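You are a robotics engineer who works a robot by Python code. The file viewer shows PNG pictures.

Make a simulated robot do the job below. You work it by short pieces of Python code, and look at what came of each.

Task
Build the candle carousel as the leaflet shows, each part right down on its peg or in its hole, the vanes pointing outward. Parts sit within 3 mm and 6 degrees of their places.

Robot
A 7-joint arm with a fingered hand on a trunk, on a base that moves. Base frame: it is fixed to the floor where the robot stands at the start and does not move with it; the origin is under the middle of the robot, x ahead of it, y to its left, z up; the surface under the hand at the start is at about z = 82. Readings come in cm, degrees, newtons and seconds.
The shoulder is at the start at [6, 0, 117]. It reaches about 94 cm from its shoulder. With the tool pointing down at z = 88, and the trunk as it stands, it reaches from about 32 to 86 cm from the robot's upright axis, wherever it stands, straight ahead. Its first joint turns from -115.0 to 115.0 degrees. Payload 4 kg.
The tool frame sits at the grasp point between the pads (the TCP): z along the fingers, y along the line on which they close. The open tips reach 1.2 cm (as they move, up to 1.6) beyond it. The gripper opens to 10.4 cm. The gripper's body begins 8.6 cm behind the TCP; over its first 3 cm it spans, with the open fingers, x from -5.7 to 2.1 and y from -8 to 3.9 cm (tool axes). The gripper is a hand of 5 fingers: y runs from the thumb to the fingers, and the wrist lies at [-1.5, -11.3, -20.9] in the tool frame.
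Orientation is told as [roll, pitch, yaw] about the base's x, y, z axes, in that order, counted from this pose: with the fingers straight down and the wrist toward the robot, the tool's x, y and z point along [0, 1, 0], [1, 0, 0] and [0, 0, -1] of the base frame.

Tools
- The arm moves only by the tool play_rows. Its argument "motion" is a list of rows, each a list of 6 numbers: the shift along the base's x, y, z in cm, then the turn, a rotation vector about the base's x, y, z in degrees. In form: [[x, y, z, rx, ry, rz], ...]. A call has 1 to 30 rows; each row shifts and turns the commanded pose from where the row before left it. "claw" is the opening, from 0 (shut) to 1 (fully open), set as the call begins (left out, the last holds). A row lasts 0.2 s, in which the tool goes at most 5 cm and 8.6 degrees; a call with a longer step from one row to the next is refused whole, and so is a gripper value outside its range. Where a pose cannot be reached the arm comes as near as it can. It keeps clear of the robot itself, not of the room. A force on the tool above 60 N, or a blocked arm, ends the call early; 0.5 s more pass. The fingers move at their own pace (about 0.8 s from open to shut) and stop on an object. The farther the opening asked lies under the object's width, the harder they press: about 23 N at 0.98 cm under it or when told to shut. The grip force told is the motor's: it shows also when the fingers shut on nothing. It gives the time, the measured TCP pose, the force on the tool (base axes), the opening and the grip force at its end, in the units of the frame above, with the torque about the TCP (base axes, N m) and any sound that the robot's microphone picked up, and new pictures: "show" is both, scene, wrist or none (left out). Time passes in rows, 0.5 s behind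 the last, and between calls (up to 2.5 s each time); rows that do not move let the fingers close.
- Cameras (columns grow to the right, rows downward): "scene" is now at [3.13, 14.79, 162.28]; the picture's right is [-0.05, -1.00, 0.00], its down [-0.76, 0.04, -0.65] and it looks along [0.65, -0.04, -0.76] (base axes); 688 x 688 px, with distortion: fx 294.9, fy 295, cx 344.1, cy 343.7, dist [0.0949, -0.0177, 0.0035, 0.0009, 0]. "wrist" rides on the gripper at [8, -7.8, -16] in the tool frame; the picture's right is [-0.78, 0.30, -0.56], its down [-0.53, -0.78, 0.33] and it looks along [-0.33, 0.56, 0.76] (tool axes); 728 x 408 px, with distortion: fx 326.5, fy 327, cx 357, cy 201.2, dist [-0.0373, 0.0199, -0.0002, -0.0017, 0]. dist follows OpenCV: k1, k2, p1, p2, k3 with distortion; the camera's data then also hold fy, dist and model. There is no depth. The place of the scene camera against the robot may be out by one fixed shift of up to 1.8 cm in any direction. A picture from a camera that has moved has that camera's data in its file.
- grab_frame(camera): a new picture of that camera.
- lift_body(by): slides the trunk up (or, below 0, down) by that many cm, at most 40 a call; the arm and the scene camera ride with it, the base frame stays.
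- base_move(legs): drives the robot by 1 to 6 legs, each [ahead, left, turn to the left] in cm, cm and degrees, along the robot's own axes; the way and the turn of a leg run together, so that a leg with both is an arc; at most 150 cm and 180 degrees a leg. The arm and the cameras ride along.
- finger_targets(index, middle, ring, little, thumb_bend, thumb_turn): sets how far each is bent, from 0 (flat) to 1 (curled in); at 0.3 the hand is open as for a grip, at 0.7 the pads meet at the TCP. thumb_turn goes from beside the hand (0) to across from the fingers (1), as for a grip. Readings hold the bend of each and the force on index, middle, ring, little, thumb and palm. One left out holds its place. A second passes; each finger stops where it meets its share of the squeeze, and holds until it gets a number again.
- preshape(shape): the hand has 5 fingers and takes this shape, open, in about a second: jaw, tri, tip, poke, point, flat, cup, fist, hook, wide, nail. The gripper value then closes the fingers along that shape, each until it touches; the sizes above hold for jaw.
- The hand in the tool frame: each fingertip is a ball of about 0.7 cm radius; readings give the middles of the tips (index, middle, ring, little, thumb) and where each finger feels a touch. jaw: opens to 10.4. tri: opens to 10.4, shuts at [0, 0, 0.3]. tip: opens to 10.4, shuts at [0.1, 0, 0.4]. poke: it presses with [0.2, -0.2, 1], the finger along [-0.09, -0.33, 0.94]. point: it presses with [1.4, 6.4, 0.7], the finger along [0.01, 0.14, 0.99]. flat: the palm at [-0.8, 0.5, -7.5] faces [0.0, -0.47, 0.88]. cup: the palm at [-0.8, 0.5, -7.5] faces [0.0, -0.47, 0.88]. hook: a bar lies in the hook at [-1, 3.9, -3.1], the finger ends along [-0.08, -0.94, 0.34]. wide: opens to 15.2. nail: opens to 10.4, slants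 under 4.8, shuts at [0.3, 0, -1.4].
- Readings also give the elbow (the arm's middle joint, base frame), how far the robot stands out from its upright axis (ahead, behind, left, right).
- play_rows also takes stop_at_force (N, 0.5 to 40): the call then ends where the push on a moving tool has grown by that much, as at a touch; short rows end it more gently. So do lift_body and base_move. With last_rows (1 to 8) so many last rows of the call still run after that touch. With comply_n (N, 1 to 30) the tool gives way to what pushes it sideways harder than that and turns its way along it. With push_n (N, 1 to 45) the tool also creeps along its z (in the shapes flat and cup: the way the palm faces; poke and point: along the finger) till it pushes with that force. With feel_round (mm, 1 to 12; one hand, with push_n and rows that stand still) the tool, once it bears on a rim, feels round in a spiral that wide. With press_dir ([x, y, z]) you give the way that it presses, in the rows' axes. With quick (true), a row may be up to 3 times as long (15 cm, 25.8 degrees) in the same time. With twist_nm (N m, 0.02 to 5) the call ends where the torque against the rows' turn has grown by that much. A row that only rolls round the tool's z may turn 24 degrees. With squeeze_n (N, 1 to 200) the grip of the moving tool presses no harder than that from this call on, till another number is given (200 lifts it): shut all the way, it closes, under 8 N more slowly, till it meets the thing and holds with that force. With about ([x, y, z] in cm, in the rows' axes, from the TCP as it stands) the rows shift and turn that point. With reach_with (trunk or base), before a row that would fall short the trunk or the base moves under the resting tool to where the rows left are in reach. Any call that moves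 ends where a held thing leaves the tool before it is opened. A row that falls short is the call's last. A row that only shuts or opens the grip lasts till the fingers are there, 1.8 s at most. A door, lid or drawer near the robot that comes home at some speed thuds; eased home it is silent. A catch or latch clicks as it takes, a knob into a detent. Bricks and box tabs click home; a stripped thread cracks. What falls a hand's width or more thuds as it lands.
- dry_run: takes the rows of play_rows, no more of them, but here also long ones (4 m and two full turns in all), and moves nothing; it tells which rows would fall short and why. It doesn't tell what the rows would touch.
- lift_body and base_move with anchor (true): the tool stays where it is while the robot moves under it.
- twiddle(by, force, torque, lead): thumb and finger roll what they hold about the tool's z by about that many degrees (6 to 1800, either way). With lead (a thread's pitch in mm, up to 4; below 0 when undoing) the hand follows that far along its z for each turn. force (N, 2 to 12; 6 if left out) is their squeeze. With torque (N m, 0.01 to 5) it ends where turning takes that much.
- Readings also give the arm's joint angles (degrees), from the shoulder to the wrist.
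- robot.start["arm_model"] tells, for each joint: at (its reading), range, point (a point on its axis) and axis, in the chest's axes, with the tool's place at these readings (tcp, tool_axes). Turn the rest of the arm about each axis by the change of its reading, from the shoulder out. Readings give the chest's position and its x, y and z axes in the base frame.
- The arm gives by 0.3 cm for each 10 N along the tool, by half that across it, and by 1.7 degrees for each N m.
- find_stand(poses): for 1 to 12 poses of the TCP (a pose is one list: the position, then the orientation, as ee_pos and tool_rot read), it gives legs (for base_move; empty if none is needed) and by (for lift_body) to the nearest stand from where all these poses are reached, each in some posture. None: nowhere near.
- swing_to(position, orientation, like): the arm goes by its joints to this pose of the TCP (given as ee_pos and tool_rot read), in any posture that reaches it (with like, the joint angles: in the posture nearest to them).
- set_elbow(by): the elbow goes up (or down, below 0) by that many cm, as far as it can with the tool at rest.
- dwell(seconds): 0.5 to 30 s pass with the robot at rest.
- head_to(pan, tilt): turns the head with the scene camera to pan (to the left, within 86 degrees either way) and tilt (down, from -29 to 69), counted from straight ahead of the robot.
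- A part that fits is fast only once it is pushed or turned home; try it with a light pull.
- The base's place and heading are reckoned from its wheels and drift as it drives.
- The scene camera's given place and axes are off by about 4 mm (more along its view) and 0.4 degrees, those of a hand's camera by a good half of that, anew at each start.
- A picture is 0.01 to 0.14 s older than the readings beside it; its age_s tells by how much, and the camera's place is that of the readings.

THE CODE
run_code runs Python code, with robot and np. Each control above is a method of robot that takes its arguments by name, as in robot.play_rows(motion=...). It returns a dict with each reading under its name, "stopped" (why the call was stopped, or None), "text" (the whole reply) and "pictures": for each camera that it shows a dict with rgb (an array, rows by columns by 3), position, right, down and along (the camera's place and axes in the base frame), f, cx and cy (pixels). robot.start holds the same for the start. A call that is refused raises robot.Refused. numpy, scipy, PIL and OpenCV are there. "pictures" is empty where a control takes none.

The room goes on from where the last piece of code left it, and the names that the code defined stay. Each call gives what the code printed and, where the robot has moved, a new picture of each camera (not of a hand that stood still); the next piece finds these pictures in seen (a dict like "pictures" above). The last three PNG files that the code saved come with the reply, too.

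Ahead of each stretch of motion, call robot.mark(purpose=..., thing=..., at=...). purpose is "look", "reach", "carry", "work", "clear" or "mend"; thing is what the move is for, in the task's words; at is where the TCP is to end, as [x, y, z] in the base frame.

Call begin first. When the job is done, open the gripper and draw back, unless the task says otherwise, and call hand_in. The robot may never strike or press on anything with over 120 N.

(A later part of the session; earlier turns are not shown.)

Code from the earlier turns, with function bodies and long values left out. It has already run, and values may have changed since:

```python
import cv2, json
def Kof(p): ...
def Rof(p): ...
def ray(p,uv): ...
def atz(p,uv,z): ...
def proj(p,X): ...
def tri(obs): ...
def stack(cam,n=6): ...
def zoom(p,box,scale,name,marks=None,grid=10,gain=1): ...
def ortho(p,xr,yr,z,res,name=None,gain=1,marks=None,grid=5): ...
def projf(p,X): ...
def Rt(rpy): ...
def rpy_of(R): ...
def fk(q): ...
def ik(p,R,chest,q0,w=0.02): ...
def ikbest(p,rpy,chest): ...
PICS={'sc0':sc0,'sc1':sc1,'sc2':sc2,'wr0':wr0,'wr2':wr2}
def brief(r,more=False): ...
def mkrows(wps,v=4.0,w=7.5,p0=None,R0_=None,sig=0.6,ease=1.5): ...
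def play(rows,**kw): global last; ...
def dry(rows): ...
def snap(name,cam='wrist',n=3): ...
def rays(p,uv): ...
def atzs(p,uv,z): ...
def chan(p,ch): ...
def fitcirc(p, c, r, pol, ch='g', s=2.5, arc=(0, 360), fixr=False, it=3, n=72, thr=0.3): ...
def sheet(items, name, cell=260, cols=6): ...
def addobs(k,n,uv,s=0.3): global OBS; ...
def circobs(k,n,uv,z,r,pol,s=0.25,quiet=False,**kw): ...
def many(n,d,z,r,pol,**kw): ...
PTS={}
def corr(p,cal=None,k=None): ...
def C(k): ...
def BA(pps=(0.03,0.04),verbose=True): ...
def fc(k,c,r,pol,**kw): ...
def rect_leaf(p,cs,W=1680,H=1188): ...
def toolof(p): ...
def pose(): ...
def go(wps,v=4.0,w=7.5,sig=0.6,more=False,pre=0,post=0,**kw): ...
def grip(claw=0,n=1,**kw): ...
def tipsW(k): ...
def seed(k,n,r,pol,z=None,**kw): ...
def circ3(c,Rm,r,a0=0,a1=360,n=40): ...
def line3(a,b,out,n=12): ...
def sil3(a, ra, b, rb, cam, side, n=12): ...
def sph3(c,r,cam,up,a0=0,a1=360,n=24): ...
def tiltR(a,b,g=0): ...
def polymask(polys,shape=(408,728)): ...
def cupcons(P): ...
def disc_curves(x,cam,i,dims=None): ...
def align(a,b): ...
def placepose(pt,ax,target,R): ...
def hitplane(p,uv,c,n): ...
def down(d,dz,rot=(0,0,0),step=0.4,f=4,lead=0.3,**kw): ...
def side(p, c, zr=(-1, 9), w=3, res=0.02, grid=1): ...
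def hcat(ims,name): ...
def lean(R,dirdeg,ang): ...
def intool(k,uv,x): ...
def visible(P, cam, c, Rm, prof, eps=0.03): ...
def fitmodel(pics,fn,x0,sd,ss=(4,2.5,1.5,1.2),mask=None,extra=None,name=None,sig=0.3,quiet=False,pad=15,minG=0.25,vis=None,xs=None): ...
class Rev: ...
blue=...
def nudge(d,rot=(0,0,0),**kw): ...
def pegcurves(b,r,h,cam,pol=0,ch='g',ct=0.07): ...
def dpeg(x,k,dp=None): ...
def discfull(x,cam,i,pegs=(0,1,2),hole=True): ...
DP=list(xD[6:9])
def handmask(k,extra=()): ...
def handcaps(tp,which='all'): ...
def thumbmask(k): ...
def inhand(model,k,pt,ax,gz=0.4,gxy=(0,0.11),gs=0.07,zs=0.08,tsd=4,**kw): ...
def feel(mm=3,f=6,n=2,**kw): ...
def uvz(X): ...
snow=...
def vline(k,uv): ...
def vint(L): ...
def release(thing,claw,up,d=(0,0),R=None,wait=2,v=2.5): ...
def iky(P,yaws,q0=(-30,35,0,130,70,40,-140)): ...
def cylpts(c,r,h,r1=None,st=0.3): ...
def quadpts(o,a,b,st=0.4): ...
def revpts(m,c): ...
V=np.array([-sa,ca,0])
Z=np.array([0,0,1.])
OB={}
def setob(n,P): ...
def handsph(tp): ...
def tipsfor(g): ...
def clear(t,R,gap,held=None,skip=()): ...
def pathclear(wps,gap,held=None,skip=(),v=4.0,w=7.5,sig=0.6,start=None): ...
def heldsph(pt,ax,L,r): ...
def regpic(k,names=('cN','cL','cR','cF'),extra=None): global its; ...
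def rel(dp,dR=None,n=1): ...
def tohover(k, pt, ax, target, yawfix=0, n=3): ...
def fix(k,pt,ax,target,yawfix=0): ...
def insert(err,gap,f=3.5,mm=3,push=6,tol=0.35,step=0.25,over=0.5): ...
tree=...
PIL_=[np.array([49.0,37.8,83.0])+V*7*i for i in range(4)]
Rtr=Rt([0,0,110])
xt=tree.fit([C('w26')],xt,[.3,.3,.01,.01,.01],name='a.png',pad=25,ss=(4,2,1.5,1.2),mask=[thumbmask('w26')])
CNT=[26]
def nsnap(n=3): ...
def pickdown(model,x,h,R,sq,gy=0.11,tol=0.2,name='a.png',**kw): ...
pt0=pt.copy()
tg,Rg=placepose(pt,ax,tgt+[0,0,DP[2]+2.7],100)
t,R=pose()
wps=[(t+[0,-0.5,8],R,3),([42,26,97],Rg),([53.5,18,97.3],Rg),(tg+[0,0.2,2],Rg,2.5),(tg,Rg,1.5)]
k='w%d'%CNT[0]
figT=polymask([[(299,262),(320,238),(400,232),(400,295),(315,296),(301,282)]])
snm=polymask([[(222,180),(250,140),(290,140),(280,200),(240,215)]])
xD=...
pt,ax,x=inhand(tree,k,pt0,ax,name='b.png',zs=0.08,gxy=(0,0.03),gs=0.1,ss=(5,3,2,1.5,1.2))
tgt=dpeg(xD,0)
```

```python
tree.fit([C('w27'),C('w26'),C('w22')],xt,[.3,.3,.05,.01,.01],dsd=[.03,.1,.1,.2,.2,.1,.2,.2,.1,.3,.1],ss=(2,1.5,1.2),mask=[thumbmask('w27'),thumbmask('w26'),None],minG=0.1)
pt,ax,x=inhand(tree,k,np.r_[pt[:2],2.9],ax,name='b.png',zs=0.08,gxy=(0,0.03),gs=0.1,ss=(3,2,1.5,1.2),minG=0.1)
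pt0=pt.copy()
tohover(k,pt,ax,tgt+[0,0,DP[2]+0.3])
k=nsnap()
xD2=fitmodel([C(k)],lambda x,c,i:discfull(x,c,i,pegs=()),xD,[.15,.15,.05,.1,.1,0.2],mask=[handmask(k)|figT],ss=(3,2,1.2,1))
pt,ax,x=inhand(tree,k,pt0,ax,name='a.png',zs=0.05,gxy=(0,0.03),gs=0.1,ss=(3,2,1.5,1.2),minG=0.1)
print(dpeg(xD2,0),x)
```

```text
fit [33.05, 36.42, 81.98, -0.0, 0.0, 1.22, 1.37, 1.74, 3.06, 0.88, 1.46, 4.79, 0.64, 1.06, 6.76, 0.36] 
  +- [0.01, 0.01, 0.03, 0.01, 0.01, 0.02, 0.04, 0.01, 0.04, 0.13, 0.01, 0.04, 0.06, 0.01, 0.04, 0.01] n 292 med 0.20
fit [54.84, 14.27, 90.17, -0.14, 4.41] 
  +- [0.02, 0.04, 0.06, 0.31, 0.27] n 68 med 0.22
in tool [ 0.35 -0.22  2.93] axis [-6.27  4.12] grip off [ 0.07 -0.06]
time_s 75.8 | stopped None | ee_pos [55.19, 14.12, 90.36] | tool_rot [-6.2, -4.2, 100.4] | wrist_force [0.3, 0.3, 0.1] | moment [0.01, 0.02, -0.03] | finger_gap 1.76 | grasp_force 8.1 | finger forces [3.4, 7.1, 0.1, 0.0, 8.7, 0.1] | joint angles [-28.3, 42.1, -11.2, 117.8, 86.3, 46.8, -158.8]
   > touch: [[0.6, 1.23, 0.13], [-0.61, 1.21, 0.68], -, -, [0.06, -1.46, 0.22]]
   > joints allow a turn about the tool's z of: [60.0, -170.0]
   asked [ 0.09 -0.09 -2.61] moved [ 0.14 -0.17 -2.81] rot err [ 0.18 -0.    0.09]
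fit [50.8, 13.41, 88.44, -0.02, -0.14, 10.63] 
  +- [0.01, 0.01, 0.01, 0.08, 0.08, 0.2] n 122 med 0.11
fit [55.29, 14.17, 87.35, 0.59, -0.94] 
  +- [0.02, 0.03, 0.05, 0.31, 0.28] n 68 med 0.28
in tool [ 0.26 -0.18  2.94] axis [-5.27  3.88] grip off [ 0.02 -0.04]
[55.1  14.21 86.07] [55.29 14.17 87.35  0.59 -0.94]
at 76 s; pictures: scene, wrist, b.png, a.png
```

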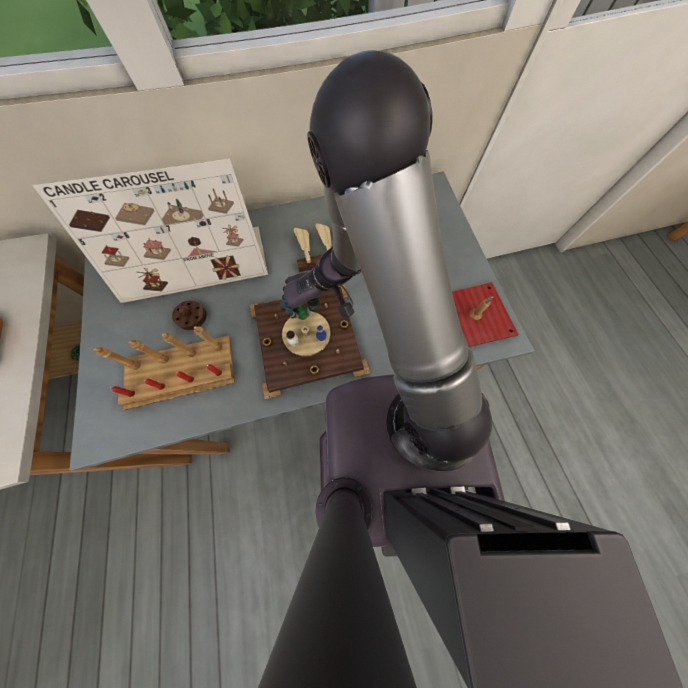

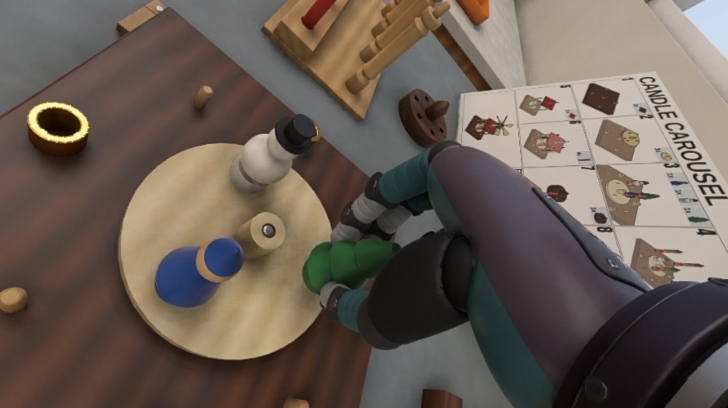

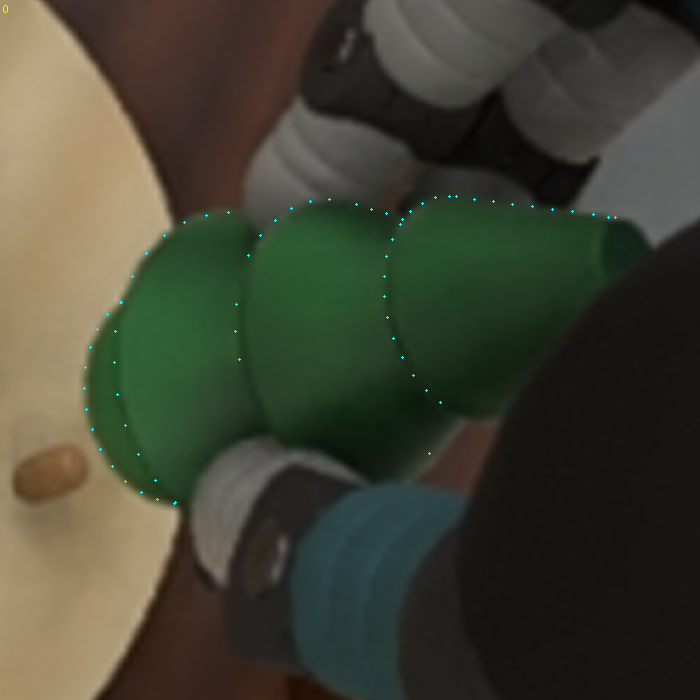

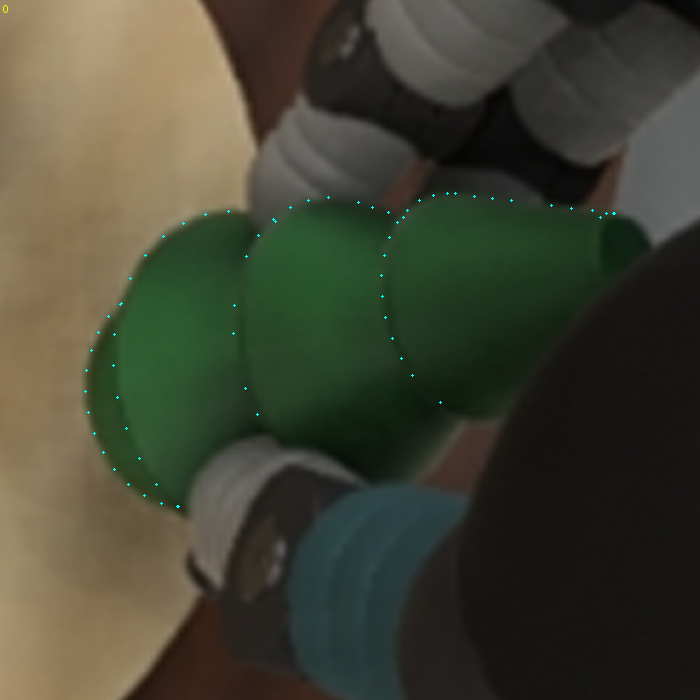

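```python
left=insert([-0.17,0.04],87.35-86.07)
k=nsnap()
xD2=fitmodel([C(k)],lambda x,c,i:discfull(x,c,i,pegs=()),xD,[.15,.15,.05,2,2,.2],mask=[handmask(k)|figT],ss=(5,3,1.2,1))
xq=blue.fit([C(k)],[*dpeg(xD2,2),*xD2[3:5]],[.4,.4,.02,.3,.3],ss=(6,3,1.5,1.2));xD2[5]=np.degrees(np.arctan2(*(xq[:2]-xD2[:2])[::-1]))+120
pt,ax,x=inhand(tree,k,pt0,ax,name='a.png',zs=0.1,gxy=(0,0.03),gs=0.1,ss=(3,2,1.5,1.2),minG=0.1)
print(xD2,dpeg(xD2,0),x)
```

```text
time_s 78.3 | stopped stopped in row 8: the force on the tool changed by as much as was asked; the commanded pose now lies on the row's line, as far along as the tool got | ee_pos [54.98, 14.41, 88.8] | tool_rot [-6.2, -4.2, 100.4] | wrist_force [0.7, -0.4, 1.2] | moment [0.01, 0.0, -0.02] | finger_gap 1.68 | grasp_force 10.5 | finger forces [3.9, 8.9, 0.0, 0.0, 10.8, 0.0] | joint angles [-27.8, 44.7, -10.1, 117.3, 88.7, 46.1, -161.6]
tips [[1.02, 1.38, 0.43], [-0.83, 1.37, 0.4], [-2.53, -0.45, -6.65], [-3.73, -0.58, -7.13], [-0.03, -1.88, 0.26]]
   > touch: [[0.7, 1.07, 0.27], [-0.68, 1.15, 0.73], -, -, [-0.04, -1.51, 0.33]]
   > joints allow a turn about the tool's z of: [60.0, -170.0]
   > stopped in row 8: the force on the tool changed by as much as was asked; the commanded pose now lies on the row's line, as far along as the tool got
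   true [55.05 14.26 88.73] [ -6.33  -4.19 100.4 ] moved [-0.17  0.14 -1.58]
left -0.3
fit [50.78, 13.38, 88.49, -0.63, 1.87, 10.63] 
  +- [0.01, 0.01, 0.01, 0.13, 0.15, 0.2] n 116 med 0.11
fit [49.24, 9.24, 86.2, 0.04, 1.53] 
  +- [0.01, 0.01, 0.02, 0.1, 0.1] n 108 med 0.18
fit [55.06, 14.26, 85.77, -0.6, 0.3] 
  +- [0.03, 0.04, 0.07, 0.38, 0.28] n 63 med 0.19
in tool [ 0.31 -0.22  2.93] axis [-6.7   4.72] grip off [ 0.02 -0.04]
[50.78 13.38 88.49 -0.63  1.87  9.59] [55.   14.08 85.97] [55.06 14.26 85.77 -0.6   0.3 ]
at 78 s; pictures: scene, wrist, a.png
```

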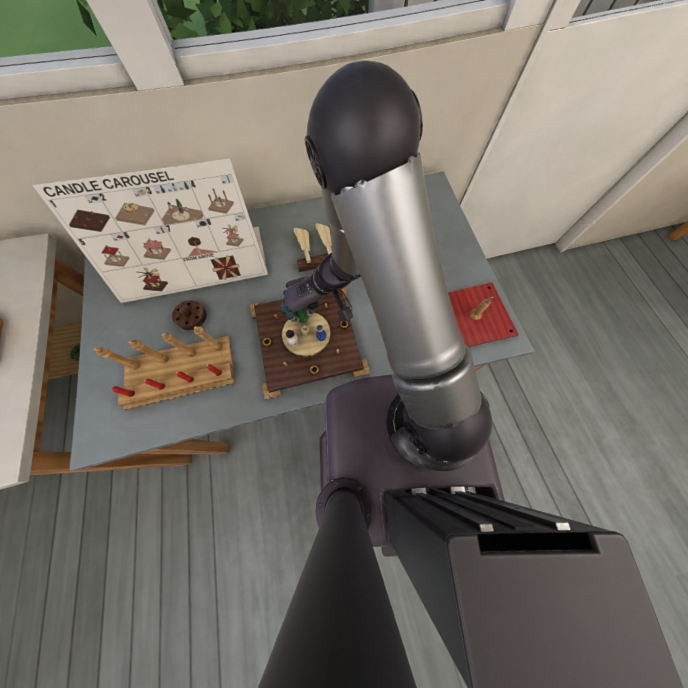

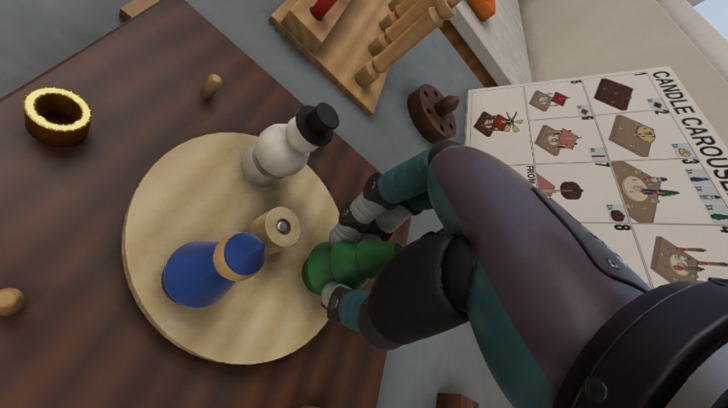

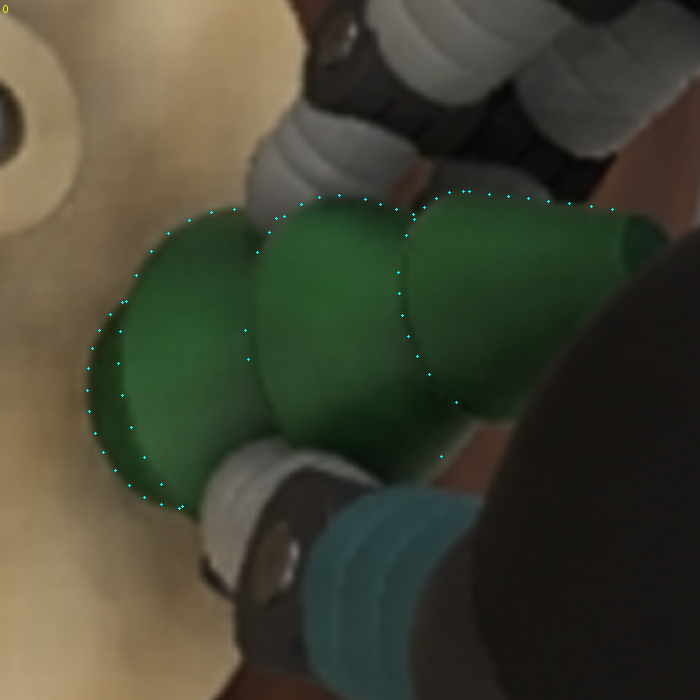

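```python
setob('tree',revpts(tree,[55.08,14.2,86.1]))
# d: foot r, foot h, shaft r, shaft z0, shaft z1, cap r, cap z0, cap z1, tenon r, top
pil=Rev(lambda d:[('f',0,d[0],d[1],d[0],80),('f',d[1],d[0],d[1]+0.3,0.6),('f',d[3]-0.5,0.95,d[3]-0.45,0.95),('f',d[3],d[2],d[4],d[2]),('f',d[4]+0.5,0.95,d[4]+0.55,0.95),('f',d[6],d[5],d[7],d[5],0,100),('f',d[7],d[8],d[9]-0.15,d[8],0,70)],[1.0,2.0,0.85,3.6,9.7,1.0,11.2,12.0,0.4,13.5])
xp=pil.fit([C(k) for k in ('w22','w23','w7','w29','sc2')],[49.0,37.8,83.05,0,0],[.3,.3,.2,.01,.01],dsd=[.05,.01,.05,.01,.01,.05,.01,.2,.05,.2],name='a.png',pad=6,ss=(3,2,1.5,1.2))
def basepegs(c,yaw,a): return [np.r_[c[:2],0]+np.array([np.cos(np.radians(yaw+45+90*i)),np.sin(np.radians(yaw+45+90*i)),0])*a*2**.5+Z*c[2] for i in range(4)]
BP=[7.25,0.41,1.4]
def base_curves(x,cam,i,which=(0,1,2,3),cups=(0,1,2,3),dims=None):
    a,r,h,cr,ch_,ri,ro=x[4:] if len(x)>4 else BD
    out=[]
    for j,b in enumerate(basepegs(x[:3],x[3],a)):
        if j in which: out+=pegcurves(b,r,h,cam,-1,'G',ct=0.1)
    for j in cups:
        an=np.radians(x[3]+90*j);c=x[:3]+np.array([cr*np.cos(an),cr*np.sin(an),ch_]);v=cam-c;az=np.degrees(np.arctan2(v[1],v[0]))
        out+=[(circ3(c,np.eye(3),ri,n=20),1,'G'),(circ3(c,np.eye(3),ro,n=24),0,'G'),(circ3(c-Z*ch_,np.eye(3),ro,az-60,az+60,8),0,'G')]
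    return out
ks=('w6','w14','w18','w7','w10','w29')
xB=fitmodel([C(k) for k in ks],base_curves,[*PTS['pin'][:2],84.9,11,7.25,0.41,1.4,10.78,1.3,0.74,1.12],[.1,.1,.3,.5,.1,.05,.2,.1,.3,.05,.05],mask=[handmask(k) for k in ks],ss=(2.5,1.5,1.2),name='b.png')
BD=xB[4:];xB=xB[:4];print(basepegs(xB[:3],xB[3],BD[0]))
for P in basepegs(xB[:3],xB[3],BD[0]): iky(P+[0,0,9],(110,145))
for i in (0,3): iky(PIL_[i]+[0,0,9],(120,145),q0=(-60,50,0,100,60,40,-120))
print(clear(PIL_[0]+[0,0,8.9],Rt([0,0,145]),3.3,skip=('pil0',)))
```

```text
fit [49.08, 38.08, 82.78, -0.0, 0.0, 0.97, 2.0, 0.82, 3.6, 9.7, 0.98, 11.2, 12.02, 0.39, 13.7] 
  +- [0.01, 0.03, 0.03, 0.01, 0.01, 0.01, 0.01, 0.01, 0.01, 0.01, 0.01, 0.01, 0.03, 0.01, 0.03] n 620 med 0.22
fit [50.81, 13.48, 84.65, 10.99, 7.21, 0.38, 1.68, 10.79, 1.52, 0.73, 1.09] 
  +- [0.01, 0.01, 0.02, 0.02, 0.01, 0.0, 0.02, 0.01, 0.01, 0.0, 0.0] n 1048 med 0.23
[array([56.51, 21.93, 84.65]), array([42.35, 19.18, 84.65]), array([45.1 ,  5.02, 84.65]), array([59.26,  7.77, 84.65])]
[56.51 21.93 93.65] 110 [ -30.   43.    0.  101.   57.   45. -125.] 0.0
[56.51 21.93 93.65] 145 [ -32.   50.    0.   86.   37.   66. -136.] 0.0
[42.35 19.18 93.65] 110 [ -38.   31.    0.  127.   78.   36. -143.] 0.0
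[42.35 19.18 93.65] 145 [ -39.   36.    0.  114.   47.   52. -143.] 0.0
[45.1   5.02 93.65] 110 [ -10.   28.   -0.  133.   60.   43. -153.] 0.0
[45.1   5.02 93.65] 145 [ -17.   33.   -0.  123.   35.   55. -156.] 0.0
[59.26  7.77 93.65] 110 [ -11.   40.   -0.  106.   48.   52. -136.] 0.0
[59.26  7.77 93.65] 145 [ -15.   46.   -0.   94.   30.   69. -148.] 0.0
[49.  37.8 92. ] 120 [ -50.   51.    0.   87.   56.   43. -113.] 0.0
[49.  37.8 92. ] 145 [ -50.   57.    0.   74.   43.   61. -121.] 0.0
[44.99 58.41 92.  ] 120 [-64.  74.   0.  38.  39.  52. -77.] 0.0
[44.99 58.41 92.  ] 145 [-63.  91.   3.   5.  34.  79. -87.] 0.79
{'leaflet': np.float64(inf), 'blue': np.float64(inf), 'boss': np.float64(inf), 'can0': np.float64(4.092825016328415), 'pil1': np.float64(1.2307996812657382), 'can1': np.float64(5.635051745283407), 'pil2': np.float64(7.958459704801513), 'can2': np.float64(10.527573245270515), 'pil3': np.float64(inf), 'can3': np.float64(inf), 'block': np.float64(6.790447626931568), 'snow': np.float64(inf), 'tree': np.float64(inf)}
at 78 s; pictures: a.png, b.png
```

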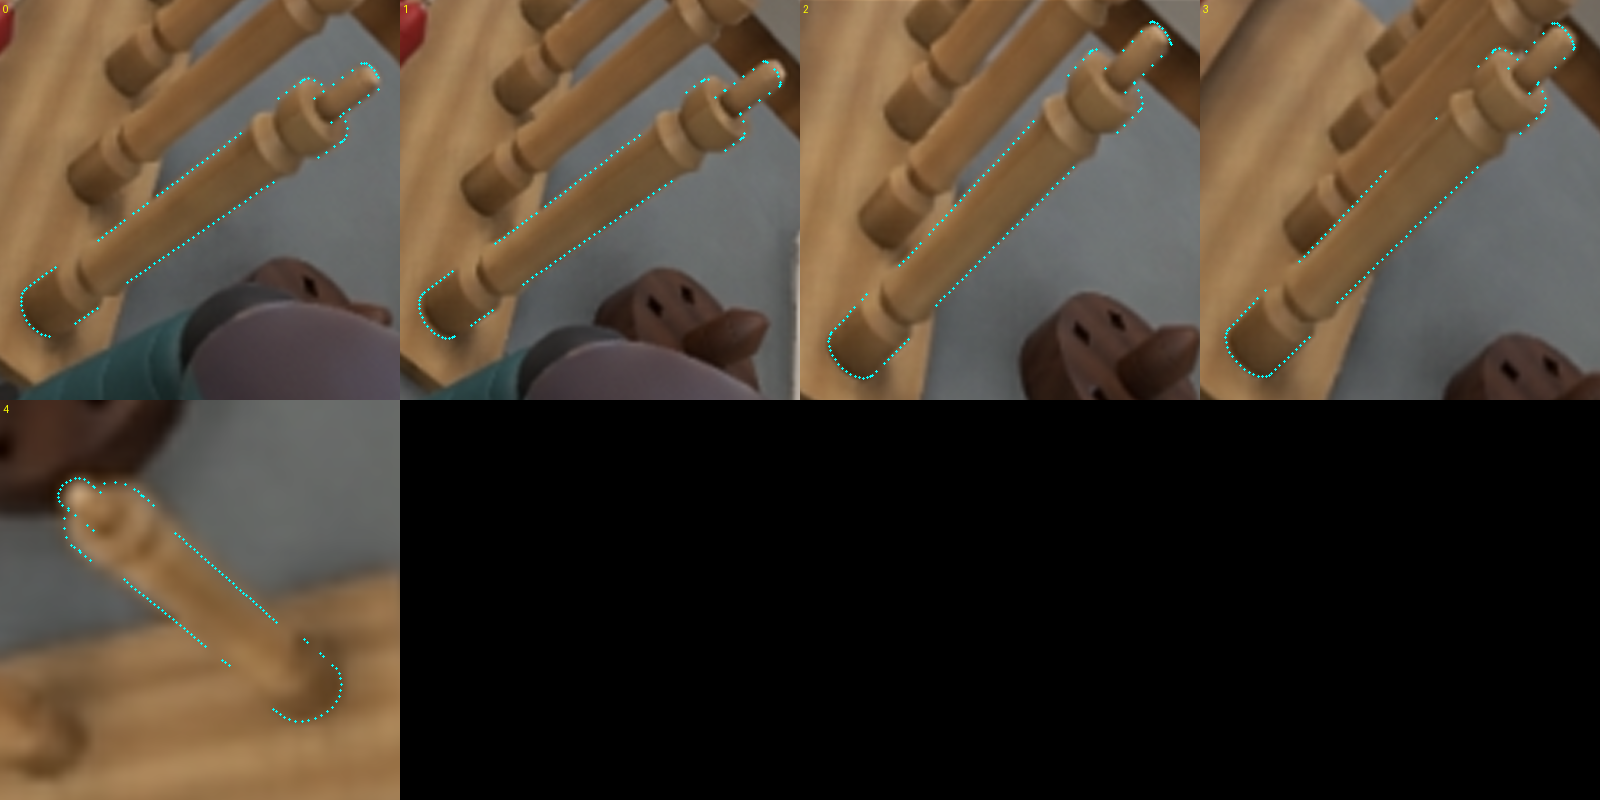

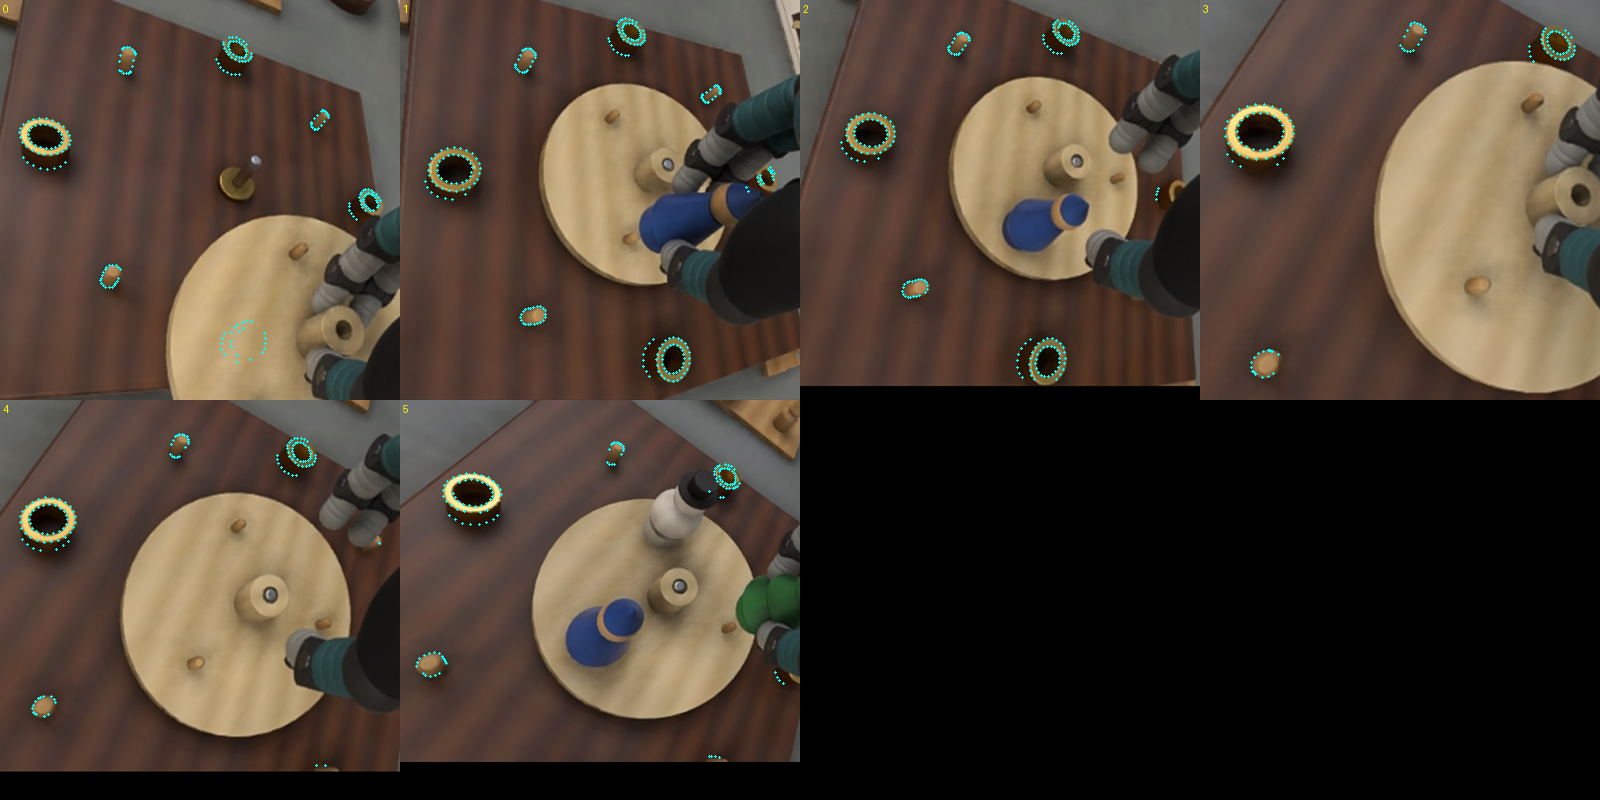

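```python
PIL_=[xp[:3]+V*7*i for i in range(4)]
for i in range(4): setob('pil%d'%i,np.r_[cylpts(PIL_[i],1.0,12),cylpts(PIL_[i],0.4,13.7)])
release("tree",0.38,7.0)
k=nsnap();zoom(PICS[k],(100,120,420,408),3.5,'b.png')
Rp=Rt([0,0,143]);PH=8.6
robot.mark(purpose="reach",thing="first pillar",at=(PIL_[0]+[0,0,PH+.38]).tolist())
wps=[([53.5,22,99.8],120),(PIL_[0]+[0.3,-2,17.2],Rp),(PIL_[0]+[0,0,15.8],Rp,2)]
_=pathclear(wps,3.4)
go(wps,claw=0.32,more=True)
k=nsnap()
xp=pil.fit([C(k)],[*PIL_[0],0,0],[.3,.3,.01,1,1],name='a.png',pad=25,ss=(4,2,1.5,1.2),mask=[thumbmask(k)])
```

```text
time_s 81.1 | stopped None | ee_pos [54.99, 14.19, 95.69] | tool_rot [-6.2, -4.2, 100.4] | wrist_force [0.5, 1.2, -0.3] | moment [0.02, 0.01, -0.02] | finger_gap 3.83 | grasp_force 0.0 | finger forces [0.1, 0.0, 0.0, 0.0, 0.0, 0.1] | joint angles [-29.3, 32.9, -12.3, 119.1, 77.7, 47.6, -148.1]
   > joints allow a turn about the tool's z of: [360.0, -170.0]
rows 11 clear {'tree': (2.46, 0), 'pil0': (1.96, 9), 'pil1': (3.8, 10)}
every row is in reach

time_s 83.6 | stopped None | ee_pos [49.01, 38.27, 98.53] | tool_rot [0.1, -0.2, 142.8] | wrist_force [-0.9, -1.1, -0.1] | moment [0.0, -0.04, 0.02] | finger_gap 3.28 | grasp_force 0.0 | finger forces [0.0, 0.0, 0.0, 0.0, 0.0, 0.0] | joint angles [-54.3, 50.3, -7.6, 74.5, 47.6, 67.2, -117.3]
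tips [[0.76, 2.29, 0.46], [-0.78, 2.25, 0.44], [-2.52, -0.74, -5.62], [-3.71, -0.79, -6.16], [0.03, -2.39, 0.29]]
   > joints allow a turn about the tool's z of: [100.0, -90.0]
   true [49.02 38.16 98.41] [  0.16  -0.1  142.77]
fit [49.12, 37.98, 82.78, 0.47, 0.16] 
  +- [0.01, 0.02, 0.01, 0.16, 0.09] n 118 med 0.24
at 84 s; pictures: scene, wrist, b.png, a.png
```

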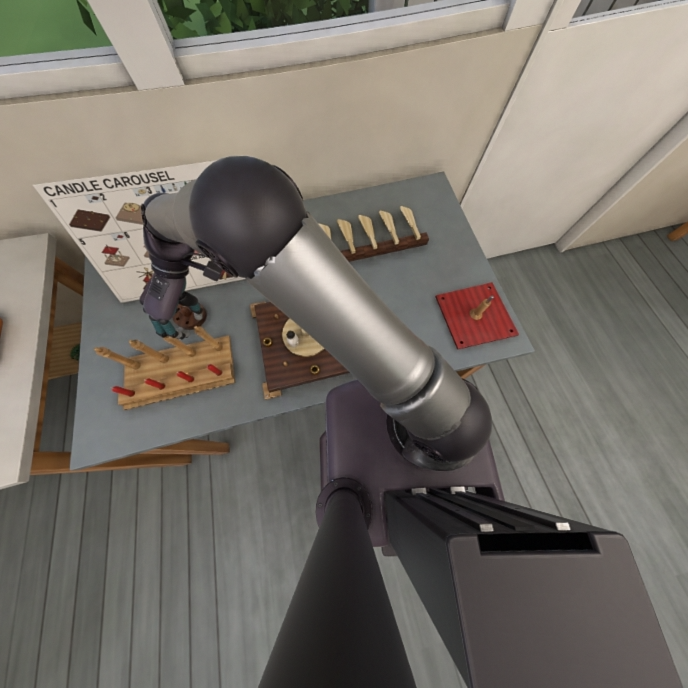

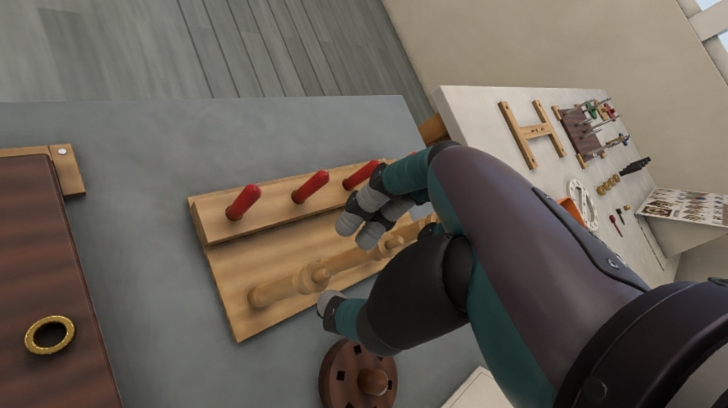

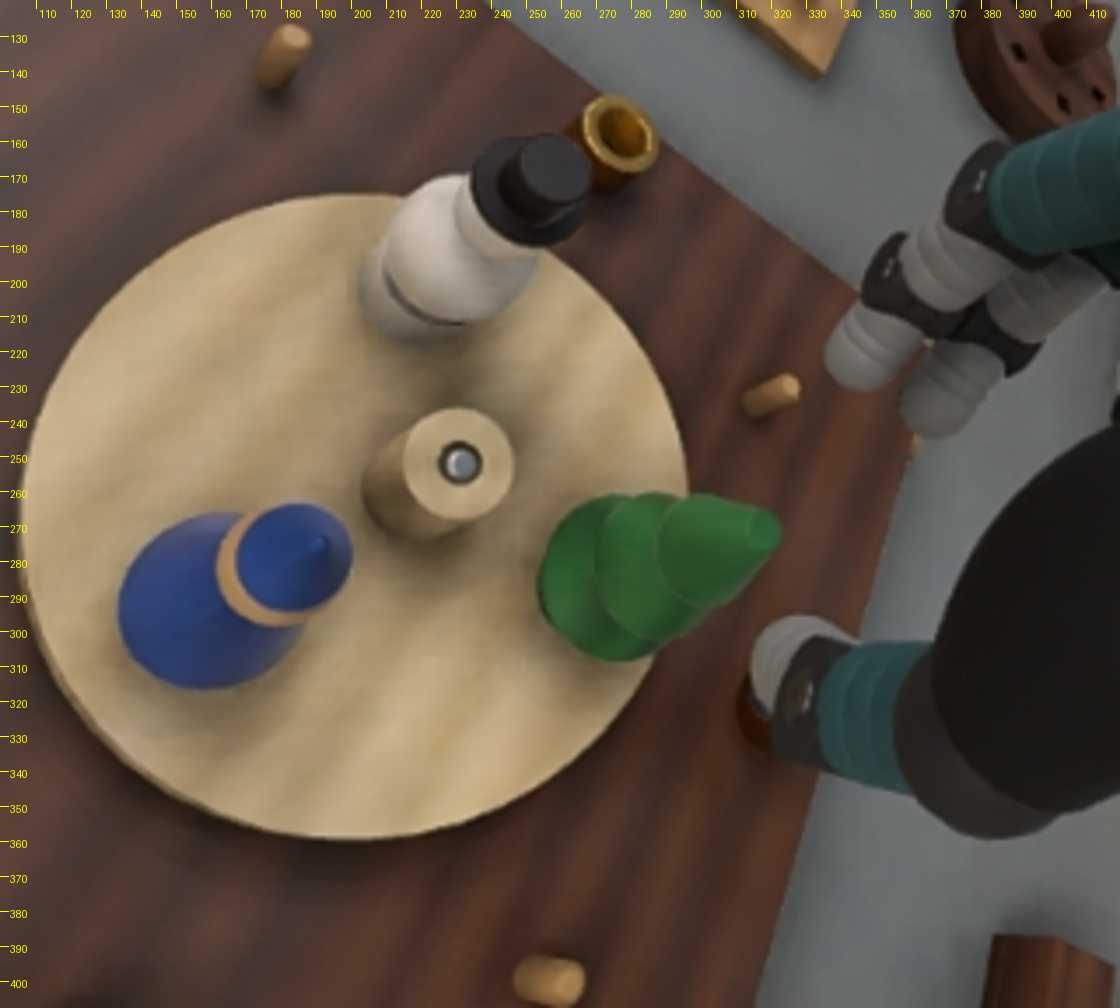

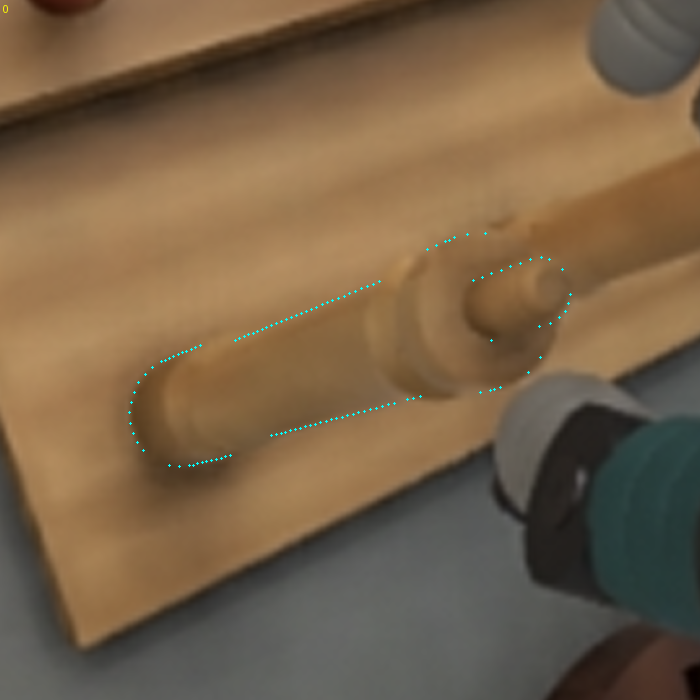

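```python
xp[3:5]=0;xp[:2]+=[0.01,-0.03]
pt,ax,x=pickdown(pil,xp,PH,Rp,15,gy=0.16,tol=0.18,minG=0.15)
```

```text
time_s 85.1 | stopped None | ee_pos [49.09, 37.89, 92.0] | tool_rot [0.1, 0.0, 143.3] | wrist_force [-0.7, 0.1, -0.1] | moment [-0.01, -0.01, -0.03] | finger_gap 3.28 | grasp_force 0.0 | finger forces [0.0, 0.0, 0.1, 0.0, 0.0, 0.1] | joint angles [-53.3, 56.8, -6.5, 74.8, 49.5, 62.5, -123.0]
   > joints allow a turn about the tool's z of: [360.0, -90.0]
   true [48.94 37.81 91.98] [  0.1   -0.12 143.28]
fit [48.96, 38.16, 82.78, -0.0, -0.0] 
  +- [0.01, 0.02, 0.01, 0.01, 0.01] n 100 med 0.11
off [ 0.15  0.25 -0.22]
nudge asked [ 0.15  0.25 -0.22] moved [ 0.23  0.09 -0.28] [  0.14  -0.08 143.3 ] [0.1, 0.4, 0.3]
time_s 87.2 | stopped None | ee_pos [49.21, 38.05, 91.84] | tool_rot [0.1, 0.0, 143.3] | wrist_force [0.1, 1.4, 0.5] | moment [0.04, 0.03, 0.02] | finger_gap 1.44 | grasp_force 10.5 | finger forces [2.7, 4.2, 0.0, 0.0, 7.3, 0.1] | joint angles [-53.2, 57.3, -6.4, 74.1, 49.4, 62.6, -122.8]
tips [[0.88, 1.35, 0.38], [-0.87, 1.24, 0.36], [-2.49, -0.71, -5.73], [-3.57, -0.89, -6.27], [-0.01, -1.47, 0.19]]
   > mean force: [-0.07, -0.15, 0.21]
   > touch: [[0.59, 0.86, 0.36], [-0.66, 0.83, 0.4], -, -, [-0.03, -0.89, 0.2]]
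   > joints allow a turn about the tool's z of: [360.0, -90.0]
   true [49.21 37.9  91.71] [  0.13  -0.08 143.29]
fit [49.08, 37.98, 82.79, -0.03, 0.45] 
  +- [0.01, 0.03, 0.04, 0.23, 0.09] n 85 med 0.19
in tool [-0.    0.14  8.92] axis [-0.17 -0.26] grip off [-0.03 -0.06]
at 87 s; pictures: scene, wrist, a.png
```

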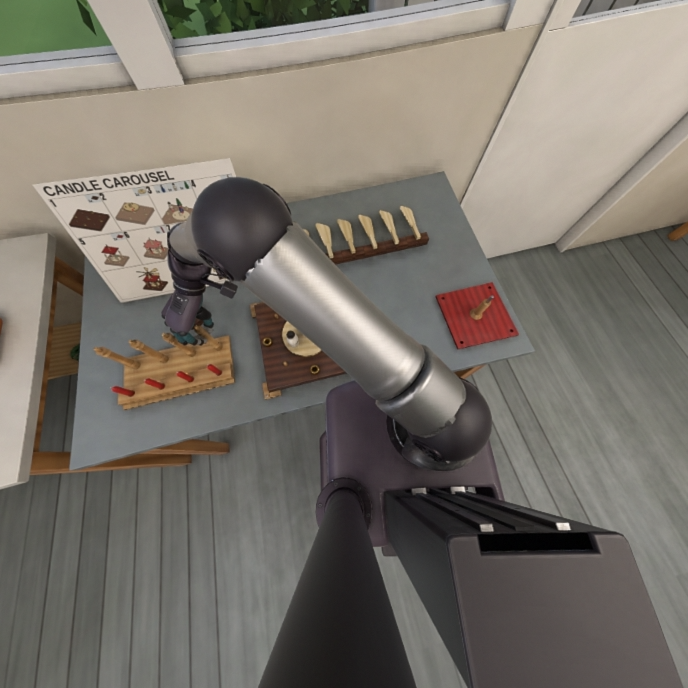

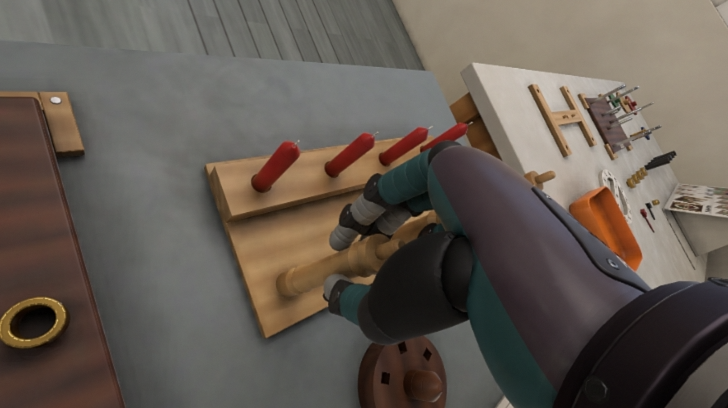

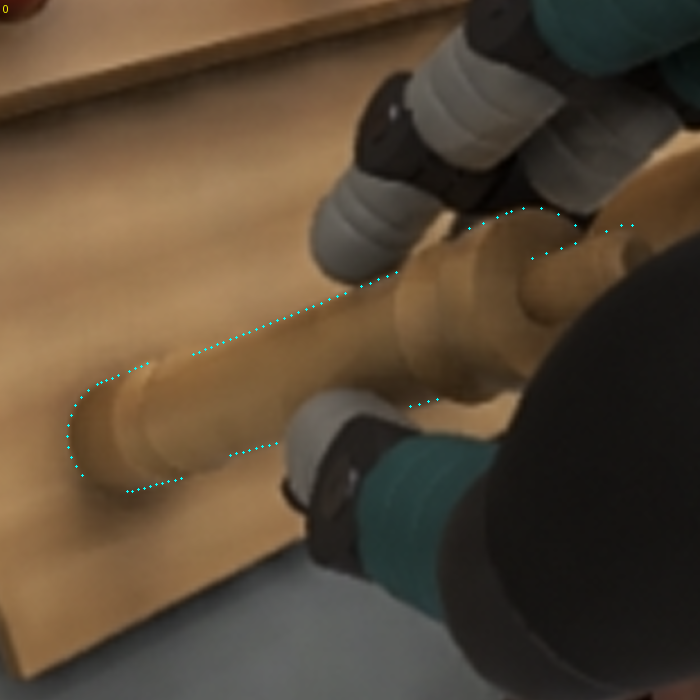

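```python
del OB['pil0']
PEG=basepegs(xB[:3],xB[3],BD[0]) # FL, NL, NR, FR
pt0=pt.copy();tgt=PEG[2]
tg,Rg=placepose(pt,ax,tgt+[0,0,BD[2]+2.6],140)
robot.mark(purpose="carry",thing="first pillar onto the near right peg",at=(tg-[0,0,BD[2]+2.6]).tolist())
t,R=pose()
wps=[(t+[0,0,3.5],R,1.5),(t+[0,-1,7],R,3),([47.5,24,104.3],Rg),([45.3,8,104.3],Rg),(tg+[0,0,3],Rg,3),(tg,Rg,1.5)]
_=pathclear(wps,1.4,heldsph(pt,ax,13,1.0))
go(wps,more=True)
k=nsnap();zoom(PICS[k],(130,130,450,408),4,'c.png',gain=1.2)
pt,ax,x=inhand(pil,k,pt0,ax,name='b.png',zs=0.05,ss=(6,3,2,1.5,1.2),minG=0.15)
```

```text
rows 18 clear {'can0': (4.71, 0), 'pil1': (1.44, 0), 'snow': (2.76, 10), 'blue': (3.81, 13)}
every row is in reach

time_s 91.2 | stopped None | ee_pos [45.1, 5.16, 97.83] | tool_rot [-0.4, 0.4, 139.9] | wrist_force [-0.3, -0.1, -0.8] | moment [0.0, 0.01, -0.01] | finger_gap 1.19 | grasp_force 10.0 | finger forces [4.0, 5.9, 0.0, 0.0, 9.3, 0.1] | joint angles [-32.0, 26.0, -18.4, 123.9, 42.3, 63.3, -156.6]
tips [[0.81, 1.17, 0.36], [-0.91, 1.19, 0.39], [-2.46, -0.37, -6.54], [-3.69, -0.57, -6.98], [-0.01, -1.53, 0.28]]
   > touch: [[0.6, 0.84, 0.43], [-0.57, 0.73, 0.37], -, -, [0.01, -0.87, 0.31]]
   > joints allow a turn about the tool's z of: [90.0, -150.0]
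   true [45.24  5.11 97.78] [ -0.42   0.39 139.82]
fit [45.05, 5.03, 88.86, -0.74, 1.1] 
  +- [0.01, 0.02, 0.04, 0.21, 0.08] n 83 med 0.18
in tool [0.25 0.15 8.91] axis [-1.7  -0.75] grip off [-0.01 -0.07]
at 91 s; pictures: scene, wrist, c.png, b.png
```

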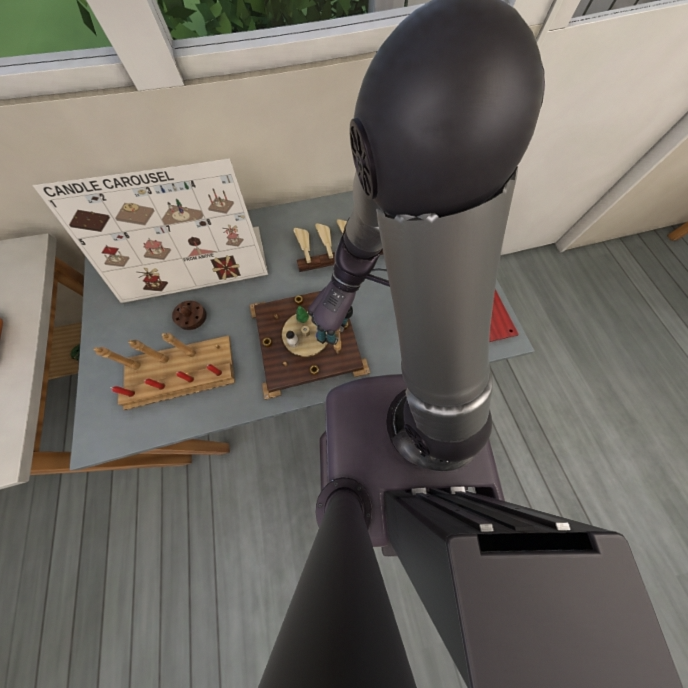

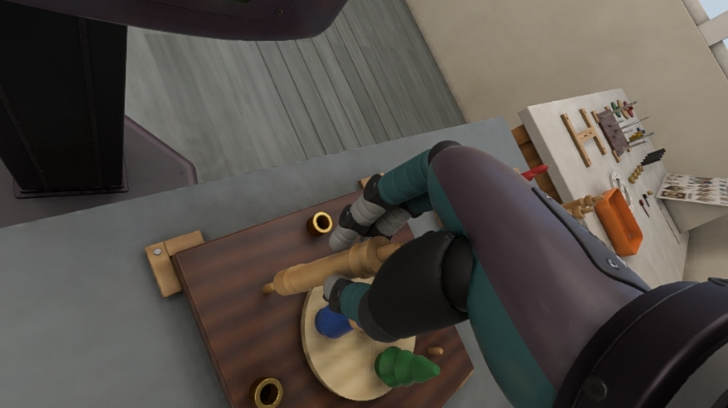

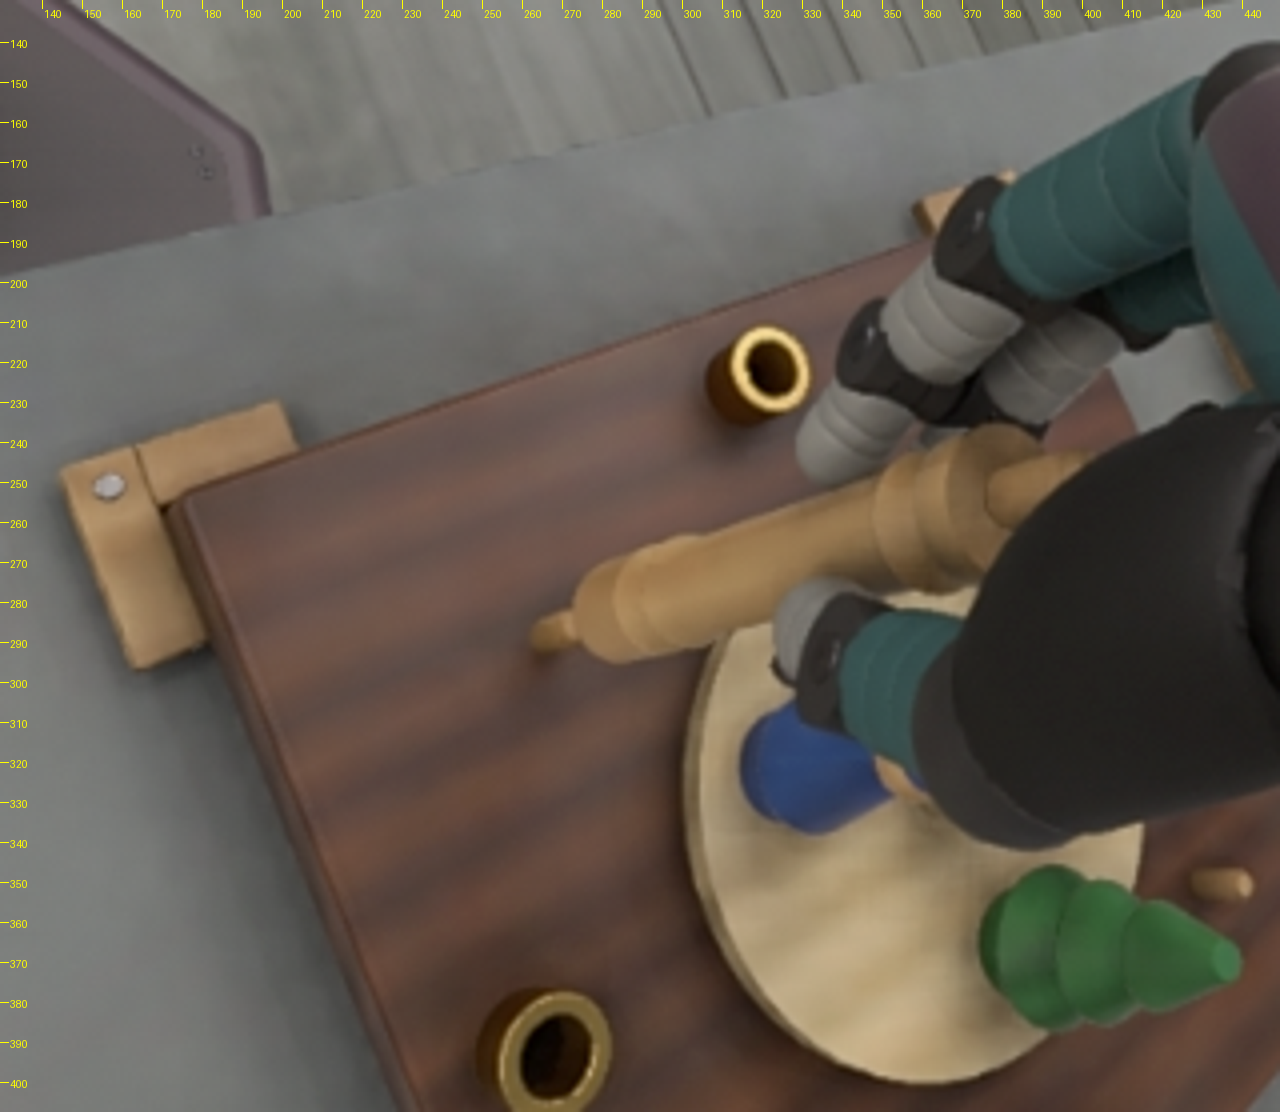

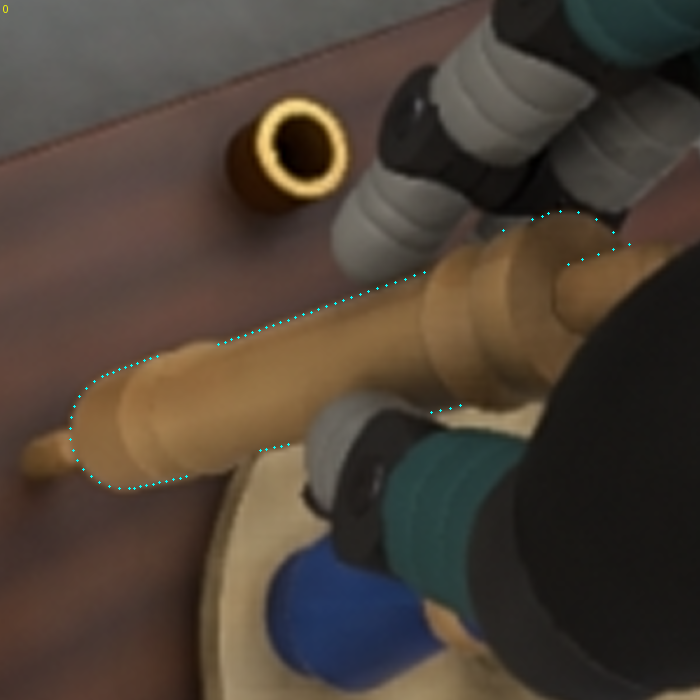

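```python
def revmask(k,model,x,grow=2.5):
    p=C(k);m=np.zeros((408,728),np.uint8);pr=model.prof(model.d)[::8];pr=pr[pr[:,1]>0];Rm=tiltR(x[3],x[4])
    for z,r in pr:
        u=projf(p,circ3(np.array(x[:3])+Rm[:,2]*z,Rm,r,n=16)[0])
        if u.min()>-500: cv2.fillConvexPoly(m,np.int32(u.round()),1)
    return cv2.dilate(m,cv2.getStructuringElement(cv2.MORPH_ELLIPSE,(int(2*grow+1),)*2))>0
discR=Rev(lambda d:[('f',0,6.6,0.6,6.6),('f',0.6,1.1,3.0,1.1)],[0])
PLACED=[(discR,[50.8,13.45,85.55,0,0]),(blue,[49.4,9.27,86.1,0,0]),(snow,[47.95,16.75,86.1,0,0]),(tree,[55.1,14.2,86.1,0,0])]
def scenemask(k,held=None):
    m=handmask(k)
    for mod,x in PLACED+([held] if held else []): m=m|revmask(k,mod,x)
    return m
def basefit(k,held=None,name=None,which=(0,1,2,3),cups=(0,1,2,3),sd=(.2,.2,.04,.15),extram=None):
    m=scenemask(k,held)
    if extram is not None: m=m|extram
    x=fitmodel([C(k)],lambda x,c,i:base_curves(x,c,i,which,cups),xB,sd,mask=[m],ss=(3,2,1.2,1),name=name);return x,basepegs(x[:3],x[3],BD[0])
xb_,PG=basefit(k,(pil,x),'a.png');print(PG[2],x)
tohover(k,pt,ax,PG[2]+[0,0,BD[2]+0.3])
k=nsnap()
pt,ax,x=inhand(pil,k,np.r_[pt[:2],pt0[2]],ax,name='b.png',zs=0.03,ss=(4,2,1.5,1.2),minG=0.15)
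xb_,PG=basefit(k,(pil,x));print(PG[2],x)
```

```text
fit [50.78, 13.53, 84.68, 10.97] 
  +- [0.01, 0.01, 0.03, 0.05] n 130 med 0.19
[45.07  5.08 84.68] [45.05  5.03 88.86 -0.74  1.1 ]
time_s 92.3 | stopped None | ee_pos [45.1, 5.14, 95.83] | tool_rot [-1.5, 0.8, 140.0] | wrist_force [-1.0, -0.2, 0.6] | moment [0.02, -0.01, 0.01] | finger_gap 1.19 | grasp_force 10.9 | finger forces [4.0, 6.0, 0.0, 0.1, 9.3, 0.0] | joint angles [-30.7, 28.8, -17.0, 124.8, 44.8, 59.9, -160.7]
   > touch: [[0.56, 0.83, 0.28], [-0.61, 0.8, 0.4], -, -, [-0.02, -0.88, 0.32]]
   > joints allow a turn about the tool's z of: [80.0, -150.0]
   asked [-0.15 -0.07 -2.19] moved [-0.13 -0.2  -2.06] rot err [-0.11  0.14  0.1 ]
fit [45.07, 4.94, 86.79, -0.1, 0.16] 
  +- [0.01, 0.02, 0.03, 0.21, 0.08] n 84 med 0.18
in tool [0.24 0.16 8.92] axis [-1.71 -0.78] grip off [-0.01 -0.06]
fit [50.71, 13.26, 84.63, 10.99] 
  +- [0.01, 0.02, 0.02, 0.05] n 107 med 0.19
[45.    4.8  84.63] [45.07  4.94 86.79 -0.1   0.16]
at 92 s; pictures: scene, wrist, a.png, b.png
```

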